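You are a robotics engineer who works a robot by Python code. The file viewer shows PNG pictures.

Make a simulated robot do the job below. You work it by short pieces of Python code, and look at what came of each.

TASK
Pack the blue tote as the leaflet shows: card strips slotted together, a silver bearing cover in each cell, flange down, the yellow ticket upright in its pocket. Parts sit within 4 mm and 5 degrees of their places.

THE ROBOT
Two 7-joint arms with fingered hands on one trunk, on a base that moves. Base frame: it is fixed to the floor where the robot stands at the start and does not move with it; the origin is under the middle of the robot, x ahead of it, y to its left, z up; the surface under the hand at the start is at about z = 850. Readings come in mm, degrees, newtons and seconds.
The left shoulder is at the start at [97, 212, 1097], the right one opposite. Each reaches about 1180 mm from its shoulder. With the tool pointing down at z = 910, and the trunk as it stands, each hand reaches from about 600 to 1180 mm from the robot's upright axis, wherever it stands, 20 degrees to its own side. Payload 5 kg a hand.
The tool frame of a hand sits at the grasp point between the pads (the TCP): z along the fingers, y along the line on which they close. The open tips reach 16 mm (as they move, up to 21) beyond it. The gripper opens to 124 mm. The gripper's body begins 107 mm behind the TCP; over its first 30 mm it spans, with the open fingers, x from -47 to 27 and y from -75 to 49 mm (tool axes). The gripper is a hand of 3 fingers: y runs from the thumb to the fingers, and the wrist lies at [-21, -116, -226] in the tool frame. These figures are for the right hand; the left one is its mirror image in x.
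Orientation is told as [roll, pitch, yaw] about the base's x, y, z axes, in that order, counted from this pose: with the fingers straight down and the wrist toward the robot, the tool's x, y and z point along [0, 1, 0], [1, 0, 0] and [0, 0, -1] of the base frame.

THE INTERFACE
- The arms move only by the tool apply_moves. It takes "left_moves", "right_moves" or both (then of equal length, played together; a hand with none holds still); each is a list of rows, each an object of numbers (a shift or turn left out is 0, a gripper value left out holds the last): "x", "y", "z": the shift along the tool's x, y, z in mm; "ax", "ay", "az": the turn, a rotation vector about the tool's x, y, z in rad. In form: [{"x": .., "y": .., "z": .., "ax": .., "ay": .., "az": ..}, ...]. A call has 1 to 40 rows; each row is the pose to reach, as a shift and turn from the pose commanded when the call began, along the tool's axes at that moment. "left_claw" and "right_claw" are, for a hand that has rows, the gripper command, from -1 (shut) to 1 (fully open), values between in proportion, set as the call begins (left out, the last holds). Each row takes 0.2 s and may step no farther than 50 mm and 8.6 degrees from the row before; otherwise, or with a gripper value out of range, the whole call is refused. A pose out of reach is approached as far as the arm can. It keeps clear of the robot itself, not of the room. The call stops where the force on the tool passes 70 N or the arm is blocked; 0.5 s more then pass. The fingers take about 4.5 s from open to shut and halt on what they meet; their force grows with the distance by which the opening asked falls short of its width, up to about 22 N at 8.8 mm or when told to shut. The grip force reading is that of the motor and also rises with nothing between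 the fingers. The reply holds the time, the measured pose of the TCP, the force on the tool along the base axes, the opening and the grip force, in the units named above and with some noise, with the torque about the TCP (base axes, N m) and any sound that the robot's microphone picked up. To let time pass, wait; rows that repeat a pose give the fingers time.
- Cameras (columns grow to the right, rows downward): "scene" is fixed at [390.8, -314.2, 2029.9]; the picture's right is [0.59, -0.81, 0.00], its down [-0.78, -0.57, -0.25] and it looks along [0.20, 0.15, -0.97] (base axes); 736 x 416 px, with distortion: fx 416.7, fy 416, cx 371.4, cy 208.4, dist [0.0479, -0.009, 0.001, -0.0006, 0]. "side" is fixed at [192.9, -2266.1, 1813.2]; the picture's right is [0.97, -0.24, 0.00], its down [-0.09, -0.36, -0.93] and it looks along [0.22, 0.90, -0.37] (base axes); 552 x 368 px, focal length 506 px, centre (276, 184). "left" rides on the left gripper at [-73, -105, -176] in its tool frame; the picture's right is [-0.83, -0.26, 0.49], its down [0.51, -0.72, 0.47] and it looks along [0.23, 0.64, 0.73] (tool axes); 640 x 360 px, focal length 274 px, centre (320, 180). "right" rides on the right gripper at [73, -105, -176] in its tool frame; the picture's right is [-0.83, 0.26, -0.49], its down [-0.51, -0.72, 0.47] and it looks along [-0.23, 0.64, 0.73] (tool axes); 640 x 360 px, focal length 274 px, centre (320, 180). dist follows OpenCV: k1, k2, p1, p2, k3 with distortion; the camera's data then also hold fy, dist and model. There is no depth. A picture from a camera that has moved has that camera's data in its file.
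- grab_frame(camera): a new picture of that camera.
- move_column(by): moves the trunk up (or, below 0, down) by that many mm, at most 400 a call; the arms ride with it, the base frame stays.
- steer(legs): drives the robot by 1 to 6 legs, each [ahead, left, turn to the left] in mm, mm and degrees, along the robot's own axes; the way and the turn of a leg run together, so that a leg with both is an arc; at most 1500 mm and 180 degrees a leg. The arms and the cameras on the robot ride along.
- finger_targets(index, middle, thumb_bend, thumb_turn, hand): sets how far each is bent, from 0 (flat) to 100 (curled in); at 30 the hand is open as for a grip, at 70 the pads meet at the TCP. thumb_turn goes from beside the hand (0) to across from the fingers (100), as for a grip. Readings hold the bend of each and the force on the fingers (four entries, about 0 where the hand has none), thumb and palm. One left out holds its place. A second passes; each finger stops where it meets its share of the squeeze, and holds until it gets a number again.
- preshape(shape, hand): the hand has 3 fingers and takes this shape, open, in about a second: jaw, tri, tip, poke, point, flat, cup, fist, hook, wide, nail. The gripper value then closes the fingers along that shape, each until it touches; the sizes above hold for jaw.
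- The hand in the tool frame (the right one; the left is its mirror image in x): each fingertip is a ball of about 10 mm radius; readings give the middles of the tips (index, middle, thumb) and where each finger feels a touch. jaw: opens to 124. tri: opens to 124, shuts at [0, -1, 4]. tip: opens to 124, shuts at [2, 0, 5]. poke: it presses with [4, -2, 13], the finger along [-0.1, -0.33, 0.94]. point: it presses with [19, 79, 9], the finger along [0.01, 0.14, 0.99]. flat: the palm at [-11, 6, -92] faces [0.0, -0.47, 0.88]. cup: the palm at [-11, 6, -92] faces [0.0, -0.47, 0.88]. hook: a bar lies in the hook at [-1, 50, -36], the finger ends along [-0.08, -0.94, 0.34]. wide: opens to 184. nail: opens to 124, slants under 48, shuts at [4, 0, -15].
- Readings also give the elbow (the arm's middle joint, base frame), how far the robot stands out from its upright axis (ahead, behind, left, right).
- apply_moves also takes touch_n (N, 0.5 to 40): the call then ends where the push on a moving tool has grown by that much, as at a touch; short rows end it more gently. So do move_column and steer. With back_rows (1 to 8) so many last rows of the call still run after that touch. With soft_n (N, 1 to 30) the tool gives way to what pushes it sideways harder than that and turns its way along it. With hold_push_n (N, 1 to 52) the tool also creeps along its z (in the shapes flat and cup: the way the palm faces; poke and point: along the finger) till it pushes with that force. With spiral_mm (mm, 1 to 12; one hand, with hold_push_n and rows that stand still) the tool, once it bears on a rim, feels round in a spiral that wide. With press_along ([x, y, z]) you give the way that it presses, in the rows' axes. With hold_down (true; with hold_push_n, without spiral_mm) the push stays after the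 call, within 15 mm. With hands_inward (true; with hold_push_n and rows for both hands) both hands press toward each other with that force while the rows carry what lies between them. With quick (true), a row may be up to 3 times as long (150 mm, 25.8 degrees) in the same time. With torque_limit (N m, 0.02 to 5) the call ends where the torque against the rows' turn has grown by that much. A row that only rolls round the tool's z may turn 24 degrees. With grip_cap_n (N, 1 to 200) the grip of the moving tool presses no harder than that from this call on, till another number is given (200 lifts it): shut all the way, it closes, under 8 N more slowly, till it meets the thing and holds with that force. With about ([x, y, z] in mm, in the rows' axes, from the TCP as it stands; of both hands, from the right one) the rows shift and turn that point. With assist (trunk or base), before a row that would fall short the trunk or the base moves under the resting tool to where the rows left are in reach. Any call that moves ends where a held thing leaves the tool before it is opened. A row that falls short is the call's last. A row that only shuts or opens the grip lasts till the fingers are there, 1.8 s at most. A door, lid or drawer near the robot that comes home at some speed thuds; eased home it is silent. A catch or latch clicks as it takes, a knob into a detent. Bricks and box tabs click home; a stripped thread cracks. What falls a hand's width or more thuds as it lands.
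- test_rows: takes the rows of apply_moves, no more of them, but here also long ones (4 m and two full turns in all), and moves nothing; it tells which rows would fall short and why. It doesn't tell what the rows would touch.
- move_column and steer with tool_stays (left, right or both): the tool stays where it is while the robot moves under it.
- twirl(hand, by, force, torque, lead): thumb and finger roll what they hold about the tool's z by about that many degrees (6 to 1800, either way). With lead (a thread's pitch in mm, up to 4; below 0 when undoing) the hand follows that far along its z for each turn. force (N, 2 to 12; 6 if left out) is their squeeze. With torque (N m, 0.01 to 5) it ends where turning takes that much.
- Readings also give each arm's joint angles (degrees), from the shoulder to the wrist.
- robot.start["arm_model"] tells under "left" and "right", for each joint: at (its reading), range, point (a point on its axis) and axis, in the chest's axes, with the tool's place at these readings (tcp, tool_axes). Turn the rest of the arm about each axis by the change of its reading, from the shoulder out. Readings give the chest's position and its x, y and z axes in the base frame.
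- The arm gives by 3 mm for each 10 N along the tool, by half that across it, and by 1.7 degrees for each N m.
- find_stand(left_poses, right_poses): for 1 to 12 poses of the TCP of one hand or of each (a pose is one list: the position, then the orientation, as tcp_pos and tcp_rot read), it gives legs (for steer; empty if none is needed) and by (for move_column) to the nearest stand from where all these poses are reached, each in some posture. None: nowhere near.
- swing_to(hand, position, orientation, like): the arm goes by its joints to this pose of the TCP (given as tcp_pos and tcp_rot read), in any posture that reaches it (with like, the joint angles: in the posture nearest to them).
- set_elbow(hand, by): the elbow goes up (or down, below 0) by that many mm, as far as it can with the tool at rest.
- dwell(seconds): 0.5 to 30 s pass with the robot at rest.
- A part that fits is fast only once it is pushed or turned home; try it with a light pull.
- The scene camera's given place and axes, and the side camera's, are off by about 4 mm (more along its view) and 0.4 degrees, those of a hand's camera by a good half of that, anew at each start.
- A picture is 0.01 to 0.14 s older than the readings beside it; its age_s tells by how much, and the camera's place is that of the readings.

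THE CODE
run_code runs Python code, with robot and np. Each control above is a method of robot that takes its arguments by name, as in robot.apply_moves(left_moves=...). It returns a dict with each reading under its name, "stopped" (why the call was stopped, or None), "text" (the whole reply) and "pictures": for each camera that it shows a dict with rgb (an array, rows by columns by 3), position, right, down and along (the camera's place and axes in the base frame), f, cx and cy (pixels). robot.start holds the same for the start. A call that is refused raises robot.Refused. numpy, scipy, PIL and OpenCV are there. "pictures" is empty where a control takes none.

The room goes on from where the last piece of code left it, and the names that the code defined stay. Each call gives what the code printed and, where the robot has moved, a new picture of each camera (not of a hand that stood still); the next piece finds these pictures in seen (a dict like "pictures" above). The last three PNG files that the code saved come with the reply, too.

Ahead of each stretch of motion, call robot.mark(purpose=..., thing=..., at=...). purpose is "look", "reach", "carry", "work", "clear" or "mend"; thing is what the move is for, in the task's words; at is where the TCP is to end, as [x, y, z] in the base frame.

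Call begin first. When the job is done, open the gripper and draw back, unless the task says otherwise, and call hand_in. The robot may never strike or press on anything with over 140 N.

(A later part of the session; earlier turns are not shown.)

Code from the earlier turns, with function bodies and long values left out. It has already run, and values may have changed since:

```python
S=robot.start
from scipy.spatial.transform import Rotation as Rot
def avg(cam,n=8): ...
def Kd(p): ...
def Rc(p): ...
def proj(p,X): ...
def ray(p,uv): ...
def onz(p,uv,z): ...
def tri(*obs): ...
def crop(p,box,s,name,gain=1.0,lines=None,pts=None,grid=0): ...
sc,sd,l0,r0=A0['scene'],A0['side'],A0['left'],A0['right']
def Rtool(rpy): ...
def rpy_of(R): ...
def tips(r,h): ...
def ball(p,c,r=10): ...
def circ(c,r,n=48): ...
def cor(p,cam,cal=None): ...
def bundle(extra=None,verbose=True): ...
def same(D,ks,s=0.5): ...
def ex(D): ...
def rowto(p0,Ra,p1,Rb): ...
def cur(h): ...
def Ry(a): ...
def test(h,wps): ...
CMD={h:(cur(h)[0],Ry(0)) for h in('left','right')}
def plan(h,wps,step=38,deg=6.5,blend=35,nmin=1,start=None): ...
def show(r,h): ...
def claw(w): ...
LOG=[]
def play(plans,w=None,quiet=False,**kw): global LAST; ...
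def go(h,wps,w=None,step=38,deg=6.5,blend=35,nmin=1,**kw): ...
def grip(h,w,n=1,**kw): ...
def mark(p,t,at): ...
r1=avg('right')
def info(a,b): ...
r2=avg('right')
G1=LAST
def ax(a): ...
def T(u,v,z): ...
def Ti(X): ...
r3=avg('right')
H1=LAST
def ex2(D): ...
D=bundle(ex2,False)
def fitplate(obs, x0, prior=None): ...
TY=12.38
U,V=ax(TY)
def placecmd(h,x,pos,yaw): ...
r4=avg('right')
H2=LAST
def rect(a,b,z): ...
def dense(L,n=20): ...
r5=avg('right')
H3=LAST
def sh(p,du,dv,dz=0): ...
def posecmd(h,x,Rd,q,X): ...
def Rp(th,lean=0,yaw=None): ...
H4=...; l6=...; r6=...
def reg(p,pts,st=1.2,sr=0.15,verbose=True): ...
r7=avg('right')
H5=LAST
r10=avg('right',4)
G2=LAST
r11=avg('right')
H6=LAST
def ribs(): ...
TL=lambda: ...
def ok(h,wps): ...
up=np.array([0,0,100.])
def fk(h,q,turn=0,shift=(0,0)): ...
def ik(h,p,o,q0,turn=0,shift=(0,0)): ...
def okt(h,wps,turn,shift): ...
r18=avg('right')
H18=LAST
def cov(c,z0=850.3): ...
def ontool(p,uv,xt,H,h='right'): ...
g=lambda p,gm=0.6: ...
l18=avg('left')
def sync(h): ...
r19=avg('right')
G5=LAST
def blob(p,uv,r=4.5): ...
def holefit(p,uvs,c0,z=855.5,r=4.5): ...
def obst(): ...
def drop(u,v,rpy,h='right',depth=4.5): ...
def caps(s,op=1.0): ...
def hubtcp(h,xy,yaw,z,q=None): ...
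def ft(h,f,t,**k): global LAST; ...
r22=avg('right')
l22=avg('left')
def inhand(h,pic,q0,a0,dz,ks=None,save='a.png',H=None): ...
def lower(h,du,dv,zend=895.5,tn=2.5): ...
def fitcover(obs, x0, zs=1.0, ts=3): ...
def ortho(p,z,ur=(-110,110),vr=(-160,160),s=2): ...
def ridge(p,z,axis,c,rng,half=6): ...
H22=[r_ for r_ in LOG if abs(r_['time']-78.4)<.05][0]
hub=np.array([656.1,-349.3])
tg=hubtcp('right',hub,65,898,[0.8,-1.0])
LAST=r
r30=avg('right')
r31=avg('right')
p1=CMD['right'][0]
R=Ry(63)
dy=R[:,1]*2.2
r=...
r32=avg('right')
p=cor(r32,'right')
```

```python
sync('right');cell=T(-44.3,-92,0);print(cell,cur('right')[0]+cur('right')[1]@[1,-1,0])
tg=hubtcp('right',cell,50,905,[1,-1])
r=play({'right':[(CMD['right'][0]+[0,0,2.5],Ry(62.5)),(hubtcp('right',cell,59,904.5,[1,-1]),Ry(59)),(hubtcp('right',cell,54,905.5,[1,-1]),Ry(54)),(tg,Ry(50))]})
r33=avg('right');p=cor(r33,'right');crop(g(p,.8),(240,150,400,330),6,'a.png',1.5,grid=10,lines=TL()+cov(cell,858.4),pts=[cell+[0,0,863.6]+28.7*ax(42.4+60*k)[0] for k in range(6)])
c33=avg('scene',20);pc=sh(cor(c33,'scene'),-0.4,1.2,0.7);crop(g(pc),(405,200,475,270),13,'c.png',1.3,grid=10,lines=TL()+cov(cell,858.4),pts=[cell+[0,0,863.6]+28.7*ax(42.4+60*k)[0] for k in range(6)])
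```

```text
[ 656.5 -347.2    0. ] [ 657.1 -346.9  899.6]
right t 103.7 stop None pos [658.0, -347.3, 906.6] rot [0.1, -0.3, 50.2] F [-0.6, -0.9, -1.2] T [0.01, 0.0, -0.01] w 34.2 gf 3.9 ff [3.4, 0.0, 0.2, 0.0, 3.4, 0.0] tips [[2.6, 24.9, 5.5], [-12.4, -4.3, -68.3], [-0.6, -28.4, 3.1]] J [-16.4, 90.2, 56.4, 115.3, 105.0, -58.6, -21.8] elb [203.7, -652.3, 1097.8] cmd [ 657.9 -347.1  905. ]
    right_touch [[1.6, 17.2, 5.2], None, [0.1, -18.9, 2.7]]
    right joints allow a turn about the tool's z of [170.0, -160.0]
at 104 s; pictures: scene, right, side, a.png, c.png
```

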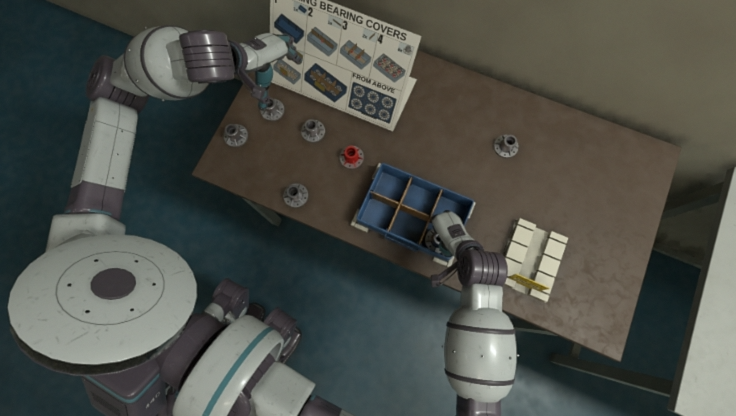

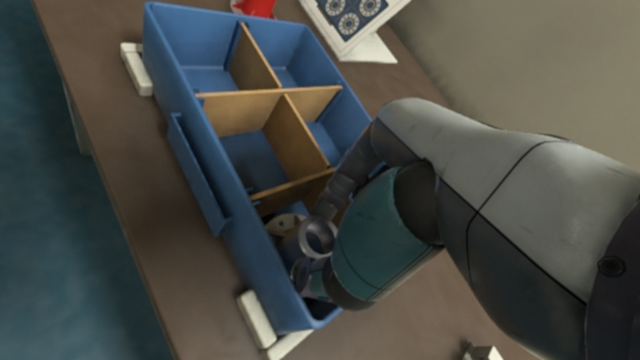

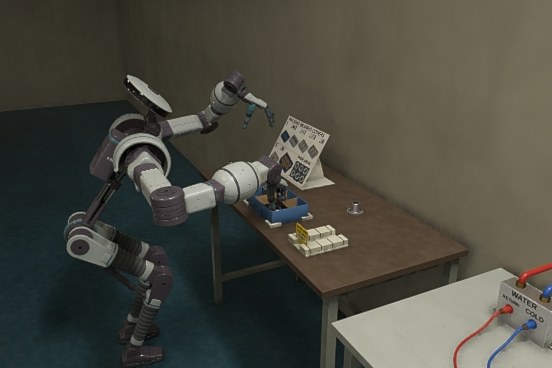

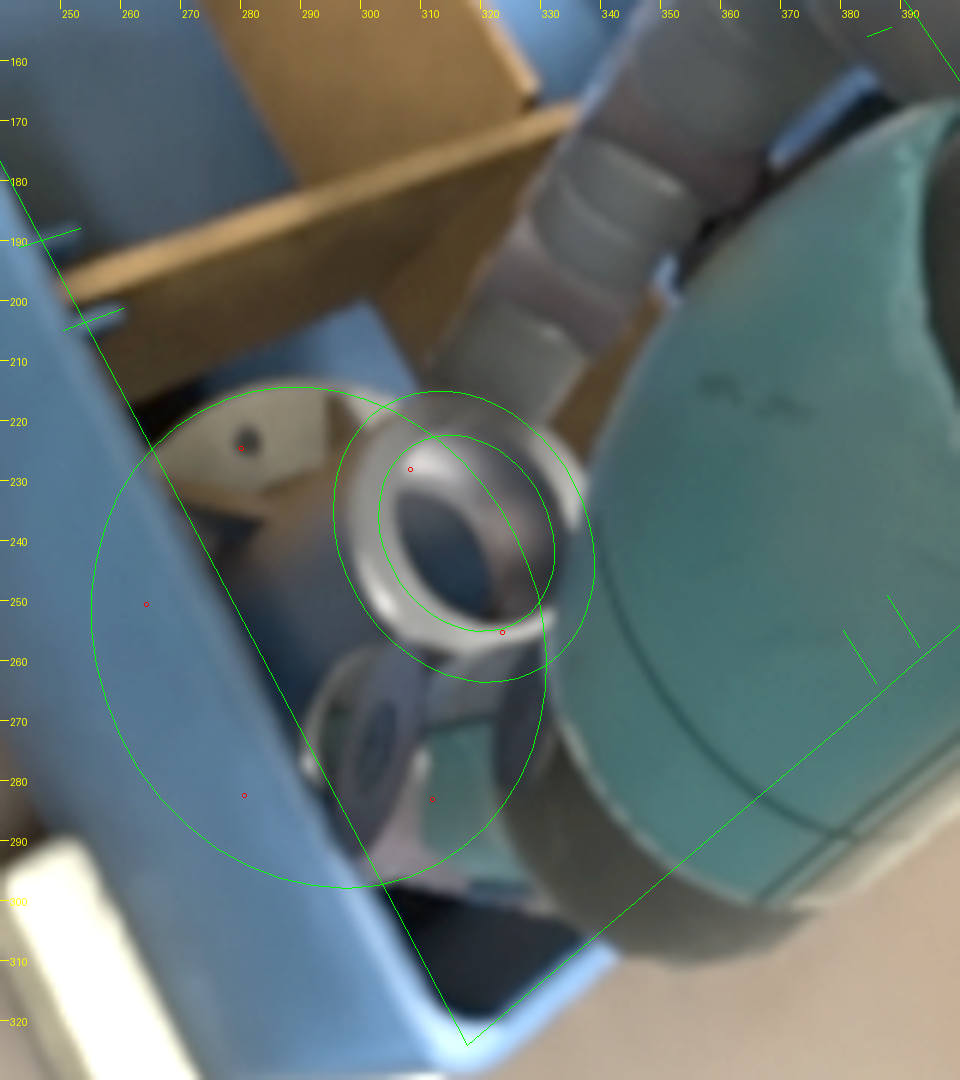

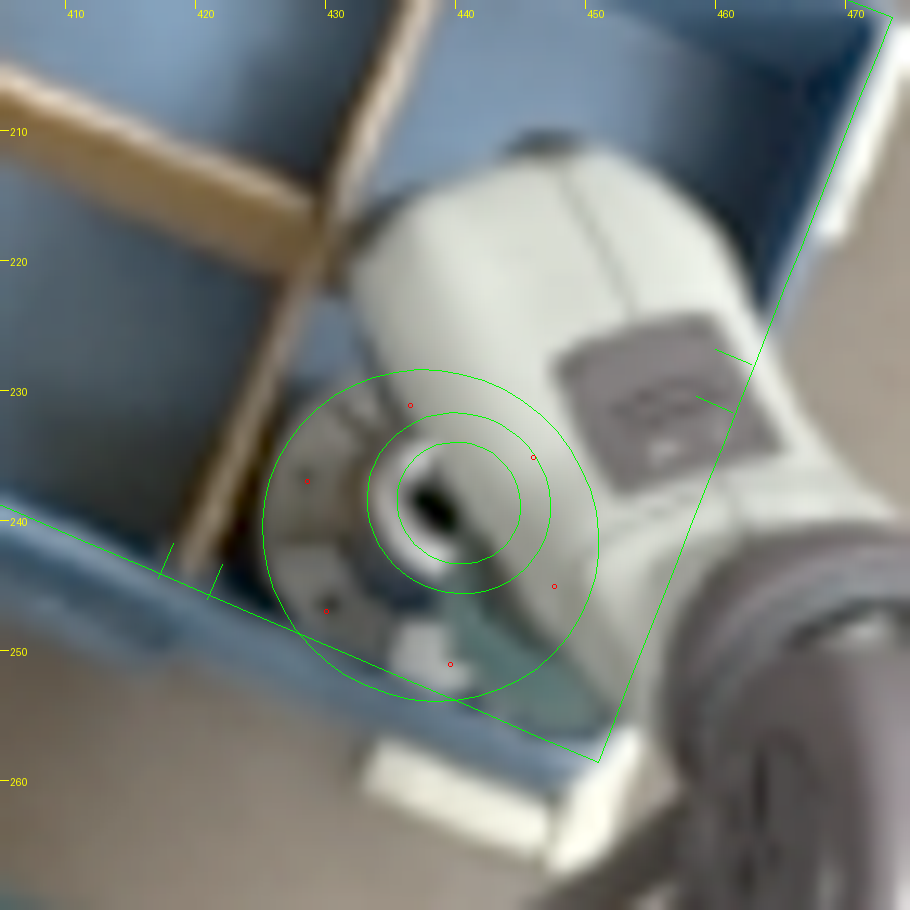

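```python
p1,R=CMD['right']
r=play({'right':[(p1-0.9*U-[0,0,d],R) for d in(2.5,5,7.2)]},touch_n=3)
mark('clear','silver bearing cover',CMD['right'][0]+[0,0,60])
r=grip('right',41)
r34=avg('right');p=cor(r34,'right');crop(g(p,.8),(240,150,400,330),6,'a.png',1.5,grid=10,lines=TL()+cov(cell,853),pts=[cell+[0,0,858.2]+28.7*ax(42.4+60*k)[0] for k in range(6)])
for yp,y in((38.5,58.2),(7.7,147.4)):print(ok('right',[(CMD['right'][0]+up,50),(D['c6']+up,yp),(D['c6'],yp),(D['c6']+up,yp),(T(44,-92,990),y),(T(44,-92,897),y)]))
```

```text
right t 105.1 stop stopped in row 3 (right hand): the force on the tool changed by as much as was asked; the commanded pose now lies on the row's line, as far along as the tool got pos [658.0, -346.9, 899.7] rot [0.1, -0.1, 50.5] F [1.7, 0.5, -0.4] T [-0.02, 0.0, 0.02] w 34.4 gf 5.0 ff [3.9, 0.0, 0.0, 0.0, 5.6, 0.0] tips [[1.3, 25.1, 5.0], [-12.4, -4.3, -68.3], [-0.6, -28.4, 3.1]] J [-16.7, 90.1, 55.8, 115.4, 104.8, -58.1, -22.1] elb [204.6, -655.3, 1100.4] cmd [ 658.  -346.9  899.7]
    right_touch [[0.8, 17.4, 5.2], None, [-0.2, -19.5, 3.5]]
    right joints allow a turn about the tool's z of [170.0, -160.0]
    stopped in row 3 (right hand) the force on the tool changed by as much as was asked; the commanded pose now lies on the row's line, as far along as the tool got
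right t 106.4 stop None pos [658.1, -345.7, 899.4] rot [0.1, 0.0, 50.5] F [5.4, 3.9, -0.1] T [-0.04, 0.14, 0.05] w 38.3 gf 0.1 ff [0.0, 0.0, 0.0, 0.0, 6.1, 0.0] tips [[1.6, 28.5, 5.0], [-12.4, -4.3, -68.3], [-1.5, -29.9, 3.7]] J [-16.7, 90.2, 55.8, 115.4, 104.8, -58.1, -22.1] elb [204.5, -653.2, 1098.6] cmd [ 658.  -346.9  899.7]
    left_mean force [-0.27, -0.04, -0.15]
    right_mean force [2.79, 1.84, 0.04]
    right_touch [None, None, [7.8, -50.4, -20.4]]
    right joints allow a turn about the tool's z of [170.0, -160.0]
every row is in reach
every row is in reach
at 106 s; pictures: scene, right, side, a.png
```

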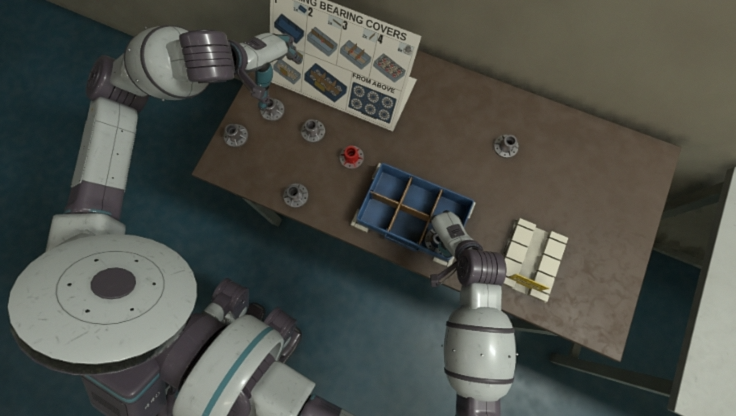

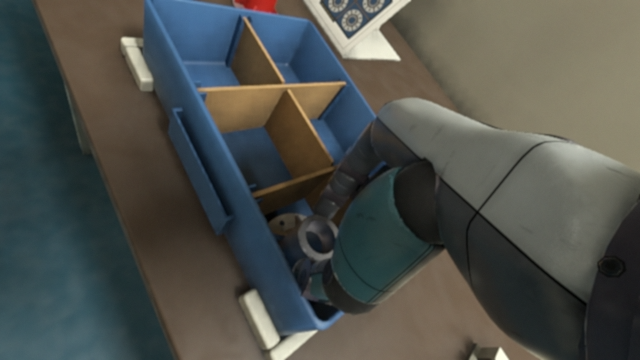

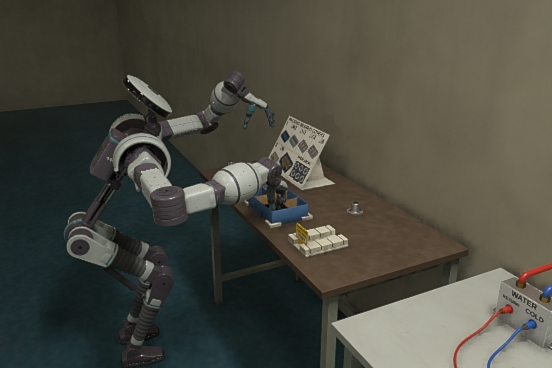

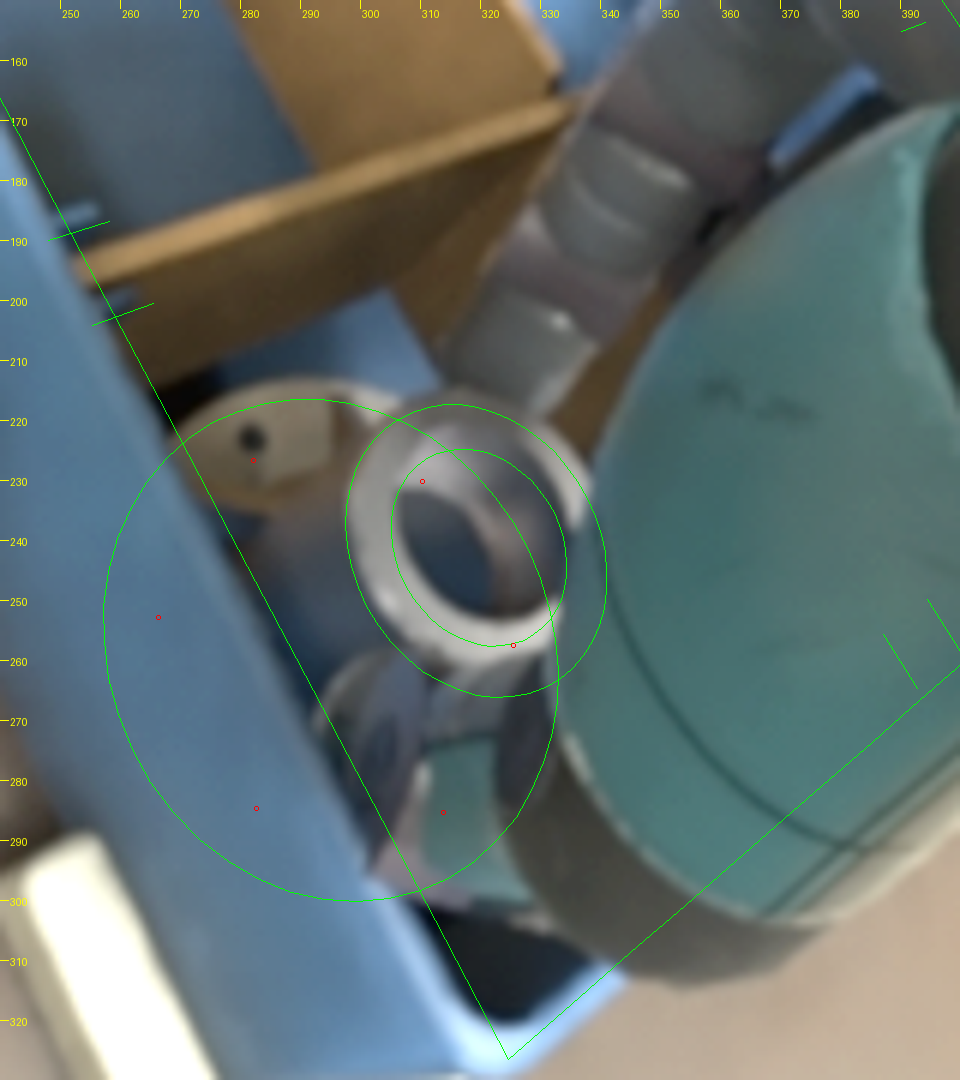

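```python
c=CMD['right'][0];c6=np.array([1019.3,-350.5]);yp=39.0;Q={'right':[1.0,-1.0],'left':[-1.0,-1.0]}
r=play({'right':[(c,Ry(55)),(c+[0,0,1.5],Ry(58)),(c+[0,0,7],Ry(58.5)),(c+[0,0,17],Ry(58.5)),(c+[0,0,30],Ry(58.5))]})
r35=avg('right');p=cor(r35,'right');crop(g(p,.8),(220,150,400,340),5,'b.png',1.5,grid=10,lines=TL()+cov(cell,853),pts=[cell+[0,0,858.2]+28.7*ax(42.4+60*k)[0] for k in range(6)])
sync('right');c=CMD['right'][0];tg=hubtcp('right',c6,yp,896,Q['right'])
mark('reach','silver bearing cover',tg)
r=go('right',[((c[0],c[1],975),58,(35,50)),(tg+[0,0,75],yp,(60,30)),(tg+[0,0,30],yp)],w=50,step=36,grip_cap_n=5)
def look(h,xy,a,save='a.png'):
    pic=avg(h);p=cor(pic,h);yaw=LAST[h+'_tcp_rot'][2];sg=1 if h=='right' else -1
    an=[a+60*k for k in range(-8,8) if 28<sg*(a+60*k-yaw)<172]
    c=np.r_[xy[:2],855.5];xy2,a2=holefit(p,proj(p,[c+28.7*ax(b)[0] for b in an]),c,855.5,5)
    crop(p,(220,170,400,340) if h=='right' else (240,170,420,340),5,save,1.3 if h=='right' else 1.7,grid=10,lines=cov(xy2)+[ball(p,t) for t in tips(LAST,h)[[0,2]]],pts=[np.r_[xy2,855.5]+28.7*ax(a2+60*k)[0] for k in range(6)])
    return xy2,a2,p
c6,a6,p=look('right',c6,22.7)
```

```text
right t 107.9 stop None pos [657.1, -346.7, 929.3] rot [0.0, 0.1, 58.1] F [-0.9, 0.5, -0.3] T [-0.01, 0.0, -0.01] w 41.5 gf 0.1 ff [0.0, 0.0, 0.1, 0.0, 0.0, 0.0] tips [[0.3, 30.2, 5.1], [-13.1, -4.6, -59.6], [0.1, -32.2, 2.9]] J [-14.4, 92.0, 56.4, 112.7, 111.8, -62.9, -31.0] elb [218.4, -651.5, 1111.9] cmd [ 658.  -346.9  929.7]
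    right joints allow a turn about the tool's z of [180.0, -160.0]
right t 111.4 stop None pos [1021.6, -352.9, 926.9] rot [-0.3, 0.0, 39.0] F [-0.4, -0.5, -0.1] T [-0.01, 0.02, -0.01] w 47.1 gf 0.1 ff [0.1, 0.1, 0.0, 0.0, 0.0, 0.1] tips [[-0.4, 34.2, 5.0], [-13.1, -4.0, -56.9], [-0.1, -35.3, 3.1]] J [-38.8, 135.2, 62.3, 48.4, 132.5, -55.2, -41.1] elb [502.6, -452.7, 1175.8] cmd [1020.7 -350.6  926. ]
    right joints allow a turn about the tool's z of [110.0, -20.0]
holes [1018.6 -349.9] 22.4 res [-0.1 -0.1  0.  -0.   0.1  0.1]
at 111 s; pictures: scene, right, side, b.png, a.png
```

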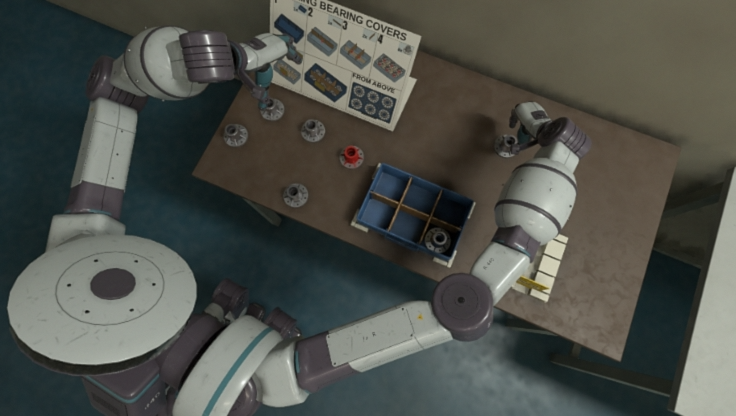

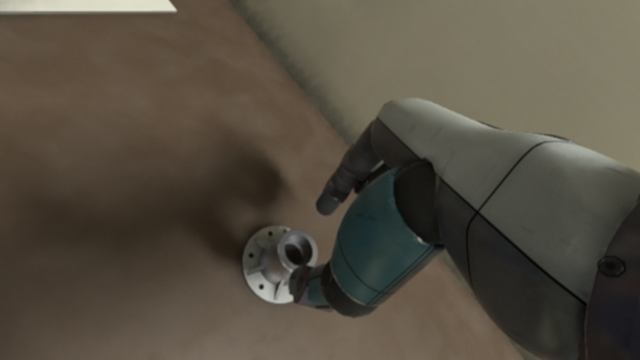

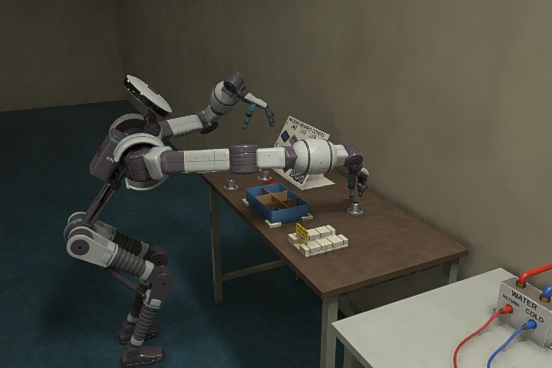

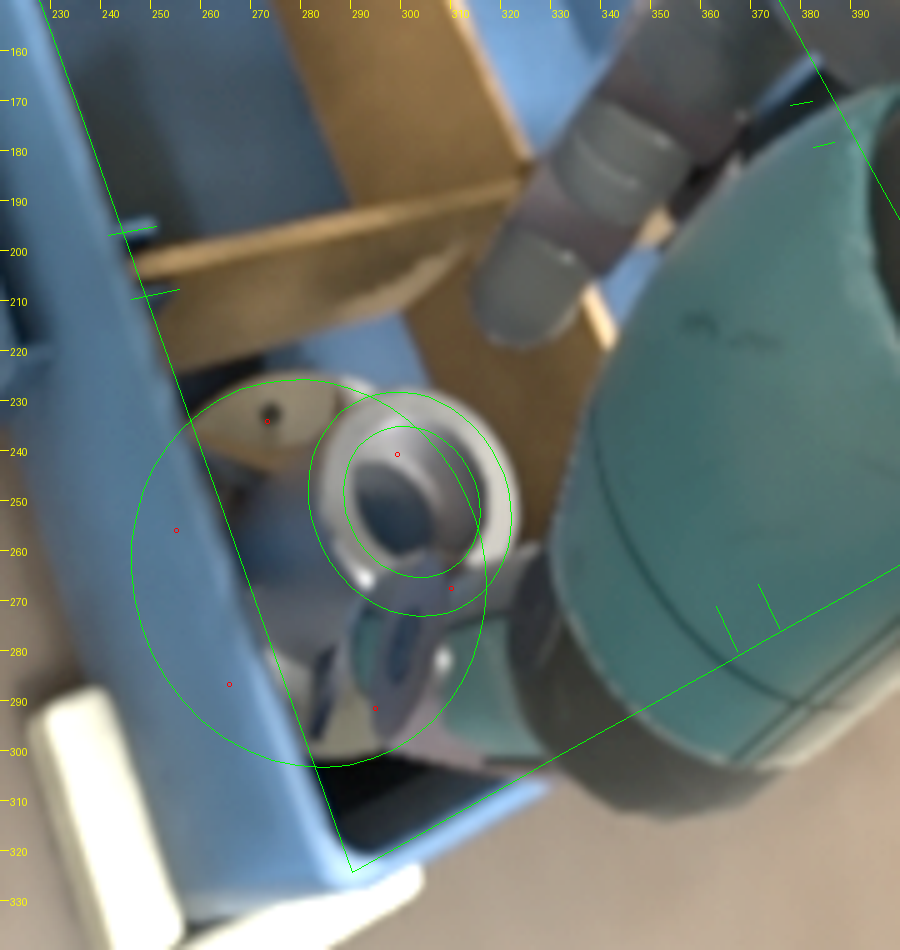

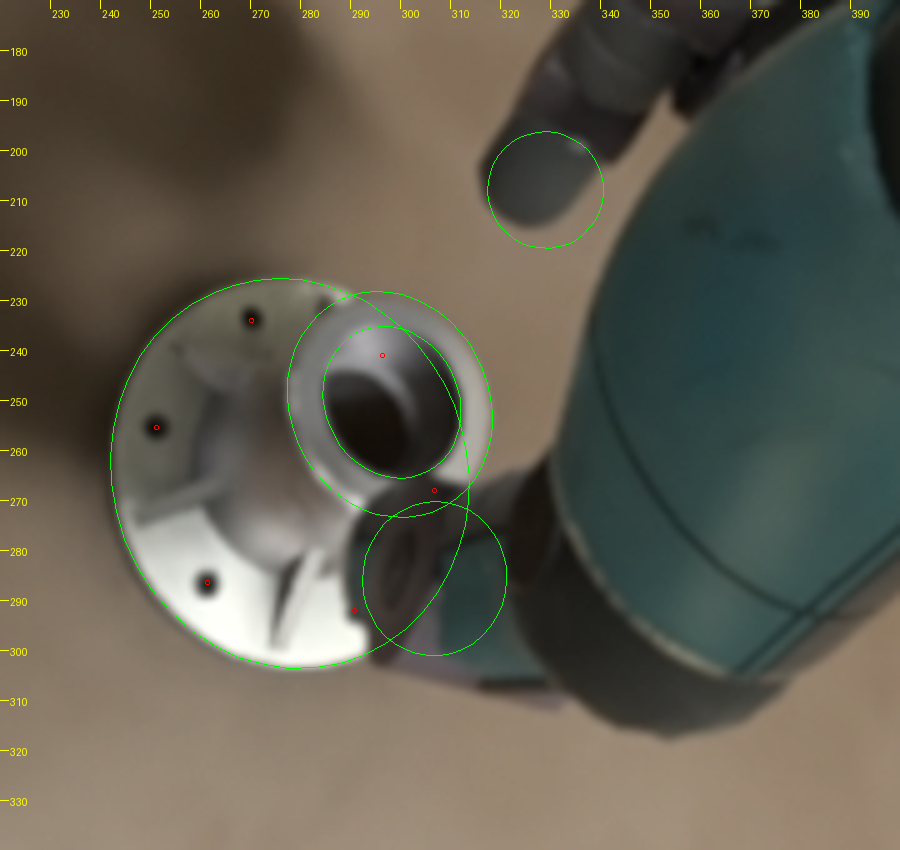

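```python
def mount(h,pairs):
    ts=[];Rs=[]
    for pic,H in pairs:
        p=cor(pic,h);R=Rtool(H[h+'_tcp_rot']);ts.append(R.T@(p['position']-H[h+'_tcp_pos']));Rs.append(Rc(p)@R)
    return np.mean(ts,0),Rot.from_matrix(np.array(Rs)).mean().as_matrix()
MT={'right':mount('right',[(r0,S),(r1,LOG[0]),(r2,G1),(r3,H1),(r4,H2),(r5,H3),(r6,H4),(r7,H5),(r10,G2),(r11,H6),(r18,H18),(r19,G5),(r22,H22)]),'left':mount('left',[(l0,S),(l18,H18),(l22,H22),(l6,H4)])}
print(MT)
def camtcp(h,p):
    R=Rc(p).T@MT[h][1];return p['position']-R@MT[h][0],R
p32=cor(r32,'right');t,R=camtcp('right',p32);print('good pinch at',R.T@(onz(p32,(319,239.7),898)-t))
p18=cor(r18,'right');t,R=camtcp('right',p18);print('first try',R.T@(np.array([1031.9,-211.3,895])-(t+np.array([1031.4,-212.6,892.4])-H18['right_tcp_pos'])))
def pinch(h,xy,p,yaw,z=896):
    t,R=camtcp(h,p);d=hubtcp(h,xy,yaw,z,Q[h])-t;d[2]=z-(t[2]+cur(h)[0][2])/2;print('move',d)
    c=CMD[h][0]
    r=go(h,[(c+d*[1,1,.45],yaw,8),(c+d,yaw)],step=11,quiet=True)
    assert np.linalg.norm(r[h+'_wrist_force'])<2.5 and max(r[h+'_finger forces'])<.5
    return r
r=pinch('right',c6,p,39)
xy,a,p=look('right',c6,a6);t,R=camtcp('right',p);q=R.T@(np.r_[xy,895]-t);print('hub in tool',q,cur('right')[0])
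if abs(q[0]-1)<1.6:
    r=grip('right',31,n=2)
    xy,a,p=look('right',c6,a6,'b.png');t,R=camtcp('right',p);q=R.T@(np.r_[xy,895]-t);print('hub in tool',q)
```

```text
{'right': (array([  73.1, -105.1, -173.7]), array([[-0.8,  0.3, -0.5],
       [-0.5, -0.7,  0.5],
       [-0.2,  0.6,  0.7]])), 'left': (array([ -71.3, -104.5, -174.6]), array([[-0.8, -0.3,  0.5],
       [ 0.5, -0.7,  0.5],
       [ 0.2,  0.6,  0.7]]))}
good pinch at [ 1.  -2.9  0.3]
first try [ 1.1  0.8 -2.5]
move [ -2.4   0.6 -31. ]
holes [1017.5 -351.1] 22.2 res [-0.  -0.1 -0.   0.2  0.1 -0.1]
hub in tool [ 1.2 -1.  -1.1] [1019.  -351.4  894.3]
right t 114.4 stop None pos [1019.1, -351.1, 894.4] rot [-0.3, 0.0, 39.0] F [-0.8, 0.3, 0.0] T [0.03, -0.01, 0.0] w 31.3 gf 2.4 ff [4.1, 0.0, 0.0, 0.0, 3.9, 0.1] tips [[1.0, 23.0, 4.1], [-11.9, -4.9, -65.2], [-0.5, -28.4, 2.8]] J [-40.7, 134.4, 62.3, 50.0, 132.3, -52.6, -41.4] elb [503.1, -461.3, 1164.7] cmd [1018.3 -350.1  895. ]
    left_mean force [0.0, -0.06, 0.11]
    right_mean force [-0.03, -0.19, -0.2]
    right_touch [[1.5, 16.3, 4.9], None, [-0.1, -20.4, 3.2]]
    right joints allow a turn about the tool's z of [120.0, -20.0]
holes [1016.7 -351.6] 23.1 res [ 0.1  0.3  0.2  0.4 -0.4 -0.8]
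hub in tool [ 1.2 -2.  -1. ]
at 114 s; pictures: scene, right, side, a.png, b.png
```

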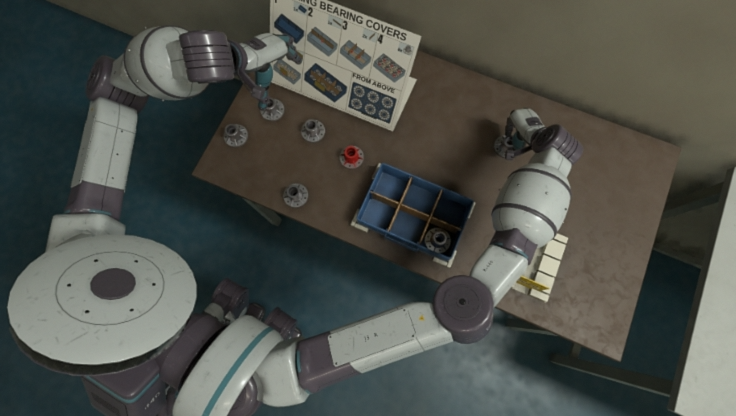

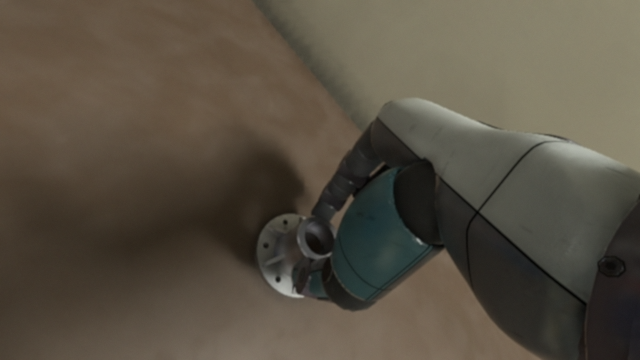

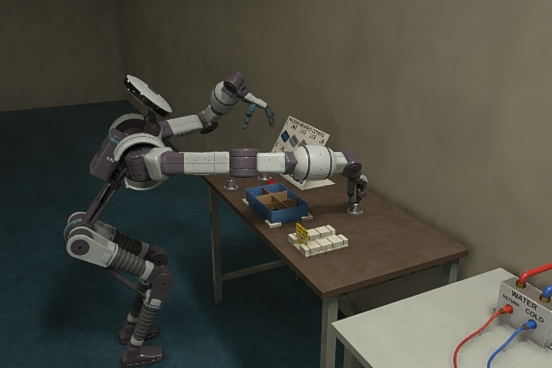

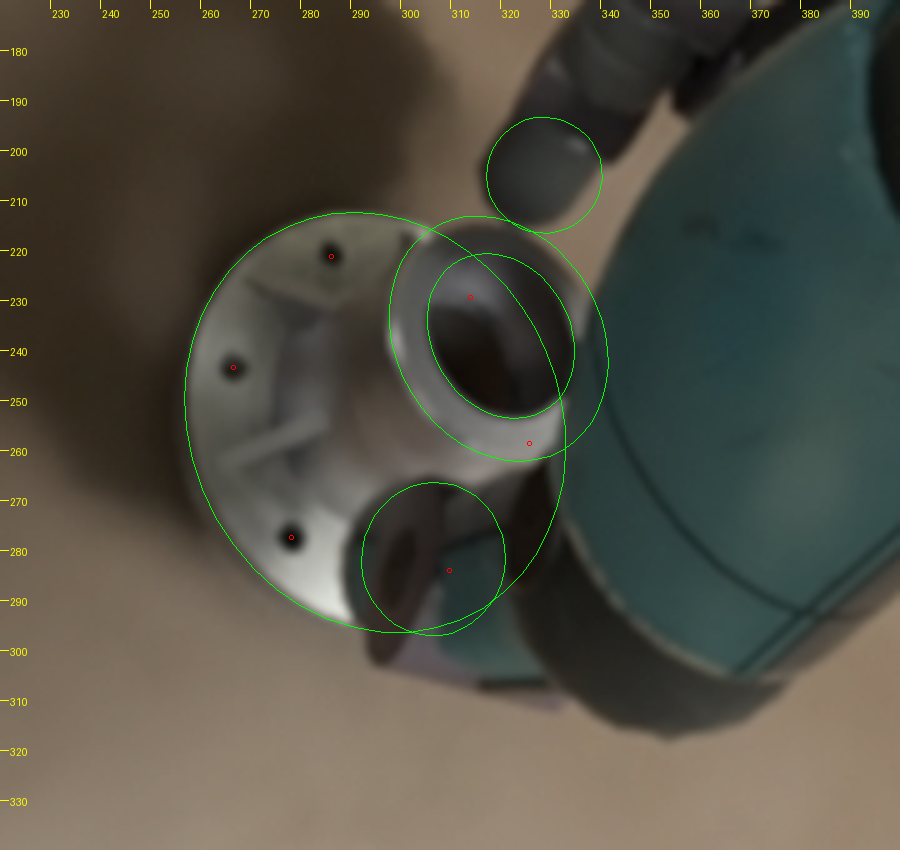

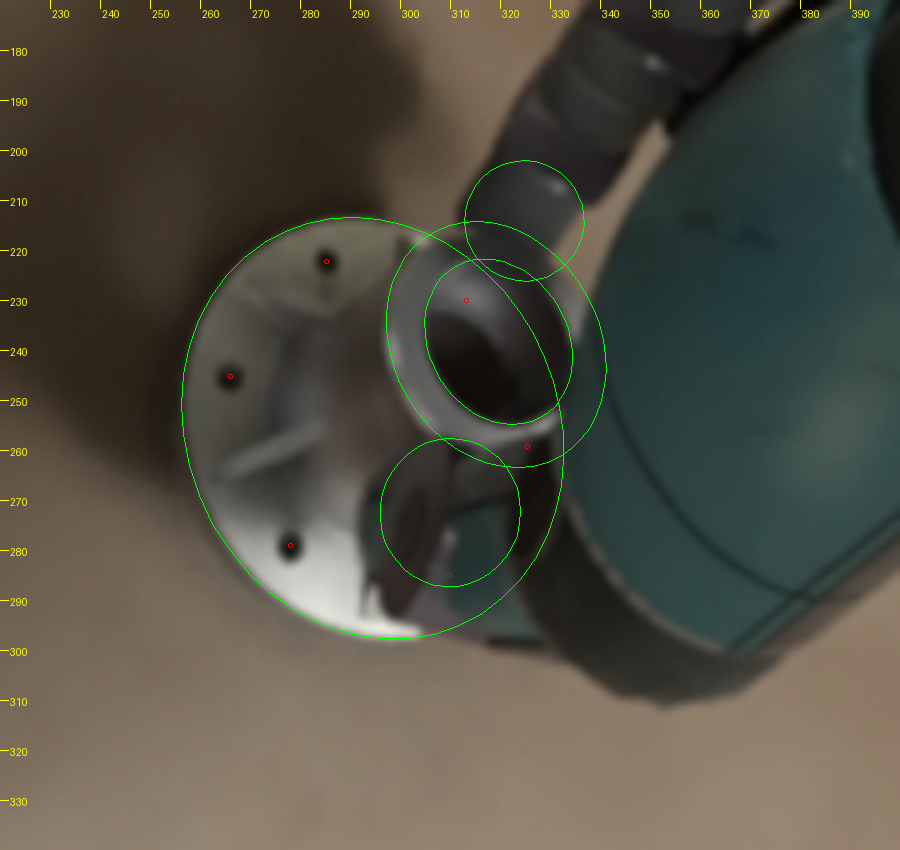

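```python
def carry(h,q,u,v,yw,via=(),zc=985):
    c,R=CMD[h];cell=T(u,v,0)
    mark('carry','silver bearing cover',hubtcp(h,cell,yw,898,q))
    off=c-cur(h)[0]
    return go(h,[((c[0],c[1],zc),R,(55,55))]+list(via)+[(hubtcp(h,cell,yw,zc,q)+off,yw,(40,18)),(hubtcp(h,cell,yw,966,q)+off,yw)],step=30,deg=5.5)
def check(h,q,ah,dz,u,v):
    pic=avg(h);p=cor(pic,h);t,R=camtcp(h,p);yaw=LAST[h+'_tcp_rot'][2];sg=1 if h=='right' else -1
    c=t+R@[q[0],q[1],0];c[2]=t[2]-dz;an=[ah+60*k for k in range(-8,8) if 28<sg*(ah+60*k)<172]
    xy,a=holefit(p,proj(p,[c+28.7*ax(yaw+b)[0] for b in an]),c,c[2],5)
    print('flange at',Ti(np.r_[xy,c[2]]),'err',Ti(np.r_[xy,0])[:2]-[u,v],'angle err',(a-TY-90+30)%60-30)
    crop(g(p,.8),(150,110,430,360) if h=='right' else (210,110,490,360),5,'a.png',1.3 if h=='right' else 1.6,grid=10,lines=TL()+cov(xy,c[2]-5.2)+[np.array([T(0,135,913),T(0,-135,913)])]+[np.array([T(85,s*45.5,913),T(-85,s*45.5,913)]) for s in(1,-1)],pts=[np.r_[xy,c[2]]+28.7*ax(a+60*k)[0] for k in range(6)])
    return p
ah=(a-39)%60;dz=t[2]-855.5;q6=q
r=carry('right',q6,44.3,-92,58.6)
p=check('right',q6,ah,dz,44.3,-92)
```

```text
right t 117.8 stop None pos [744.6, -325.8, 965.3] rot [0.2, 0.1, 58.0] F [-0.3, 0.2, -0.8] T [-0.02, -0.01, -0.02] w 29.1 gf 0.4 ff [1.5, 0.0, 0.1, 0.0, 1.5, 0.1] tips [[1.9, 24.1, 5.7], [-11.2, -5.1, -58.6], [0.0, -30.4, 3.6]] J [-16.8, 104.9, 56.6, 100.5, 119.4, -59.8, -34.4] elb [297.8, -617.7, 1175.7] cmd [ 744.3 -326.1  966.6]
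    right_touch [[0.9, 15.9, 5.0], None, [1.3, -19.8, 5.3]]
    right joints allow a turn about the tool's z of [190.0, -140.0]
holes [ 737.2 -328.7] 41.2 res [ 0.6  1.1 -0.4 -0.2 -0.2 -0.9]
flange at [ 38.5 -91.3 927.8] err [-5.8  0.7] angle err -1.181719337557304
at 118 s; pictures: scene, right, side, a.png
```

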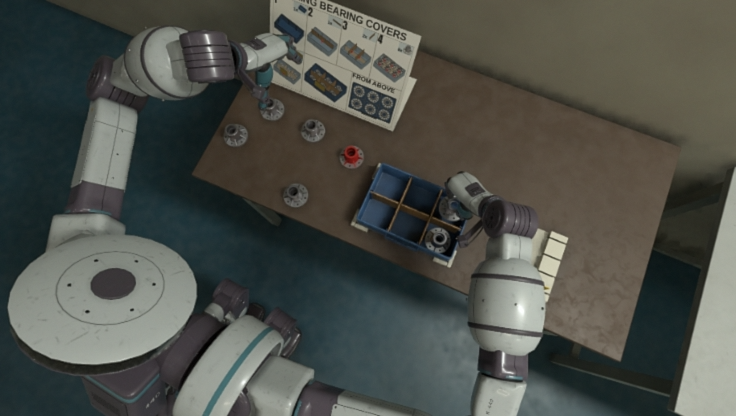

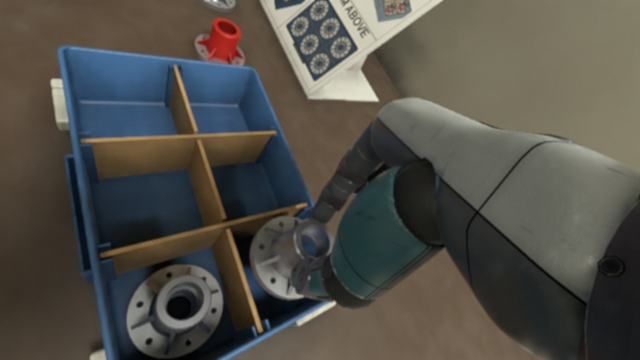

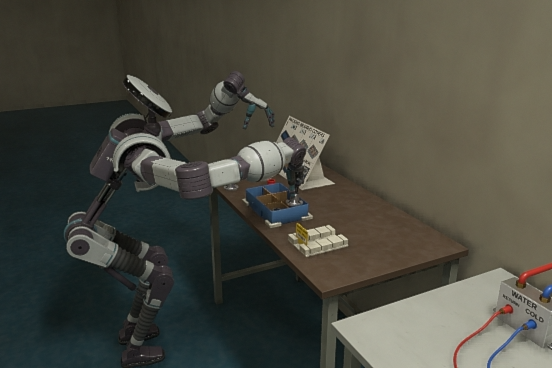

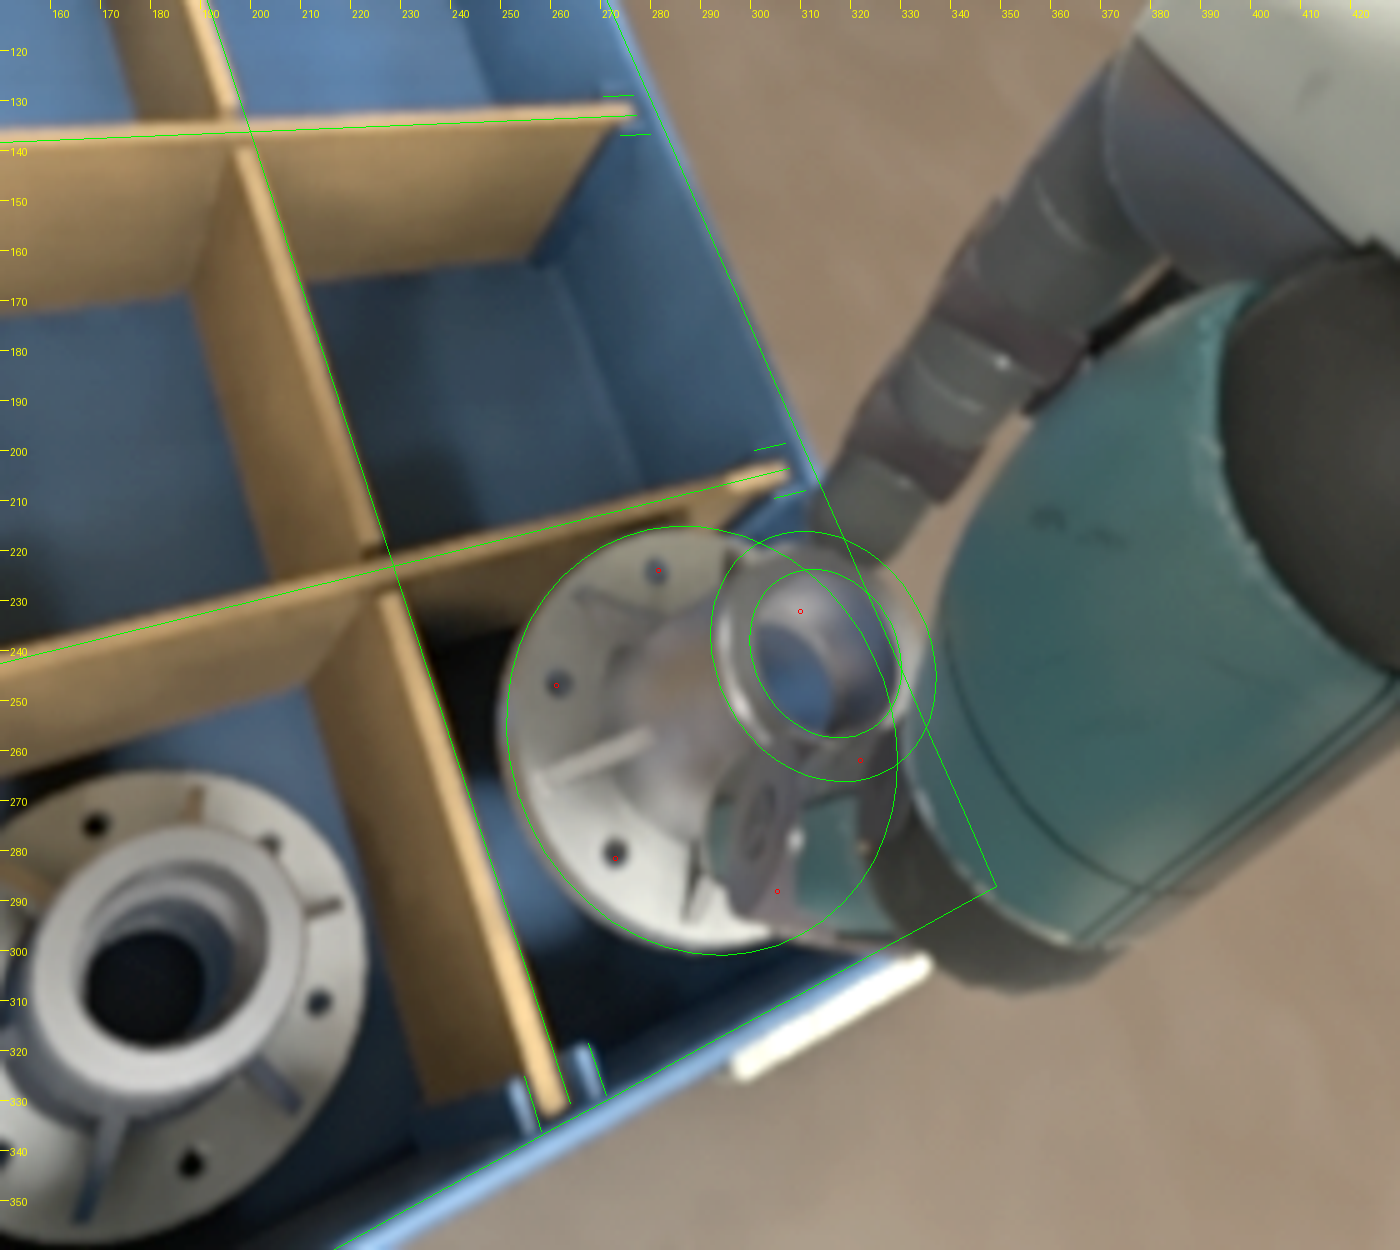

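```python
r36=avg('right',20);p=cor(r36,'right');crop(g(r36,.8),(240,200,350,310),10,'a.png',1.4,grid=10)
s36=avg('side',20);q=cor(s36,'side');crop(g(q),(275,175,315,215),22,'b.png',1.4,grid=5,lines=cov(T(43,-92,0),919)+[ball(q,c) for c in tips(LAST,'right')[[0,2]]]+TL())
c36=avg('scene',20);pc=sh(cor(c36,'scene'),-0.4,1.2,0.7);crop(g(pc),(415,180,485,260),12,'c.png',1.3,grid=10,lines=TL()+cov(T(43,-92,0),919)+cov(T(-44.3,-92,0),853))
for z in(928,924,921,918):
    xy,a=holefit(p,[(281.3,224),(262,246.7),(273,280.5)],T(40,-92,0),z,5);print(z,Ti(np.r_[xy,z]))
xy,a=holefit(p,[(169,275),(213.7,310.4),(188,343)],T(-44,-92,0),858.2,5);print('first cover',Ti(np.r_[xy,0]))
```

```text
holes [ 737.1 -328.8] 41.2 res [ 0.6  1.1 -0.4 -0.2 -0.2 -0.9]
928 [ 38.4 -91.3 928. ]
holes [ 738.8 -327.8] 41.2 res [ 0.4  0.7 -0.2 -0.2 -0.2 -0.5]
924 [ 40.3 -90.7 924. ]
holes [ 740.1 -327. ] 41.2 res [ 0.2  0.4 -0.1 -0.3 -0.1 -0.1]
921 [ 41.7 -90.2 921. ]
holes [ 741.5 -326.2] 41.2 res [ 0.   0.1  0.  -0.3 -0.1  0.2]
918 [ 43.2 -89.8 918. ]
holes [ 656.9 -346.5] 44.3 res [ 0.3 -0.5 -0.5  0.   0.2  0.4]
first cover [-43.8 -91.4   0. ]
at 118 s; pictures: a.png, b.png, c.png
```

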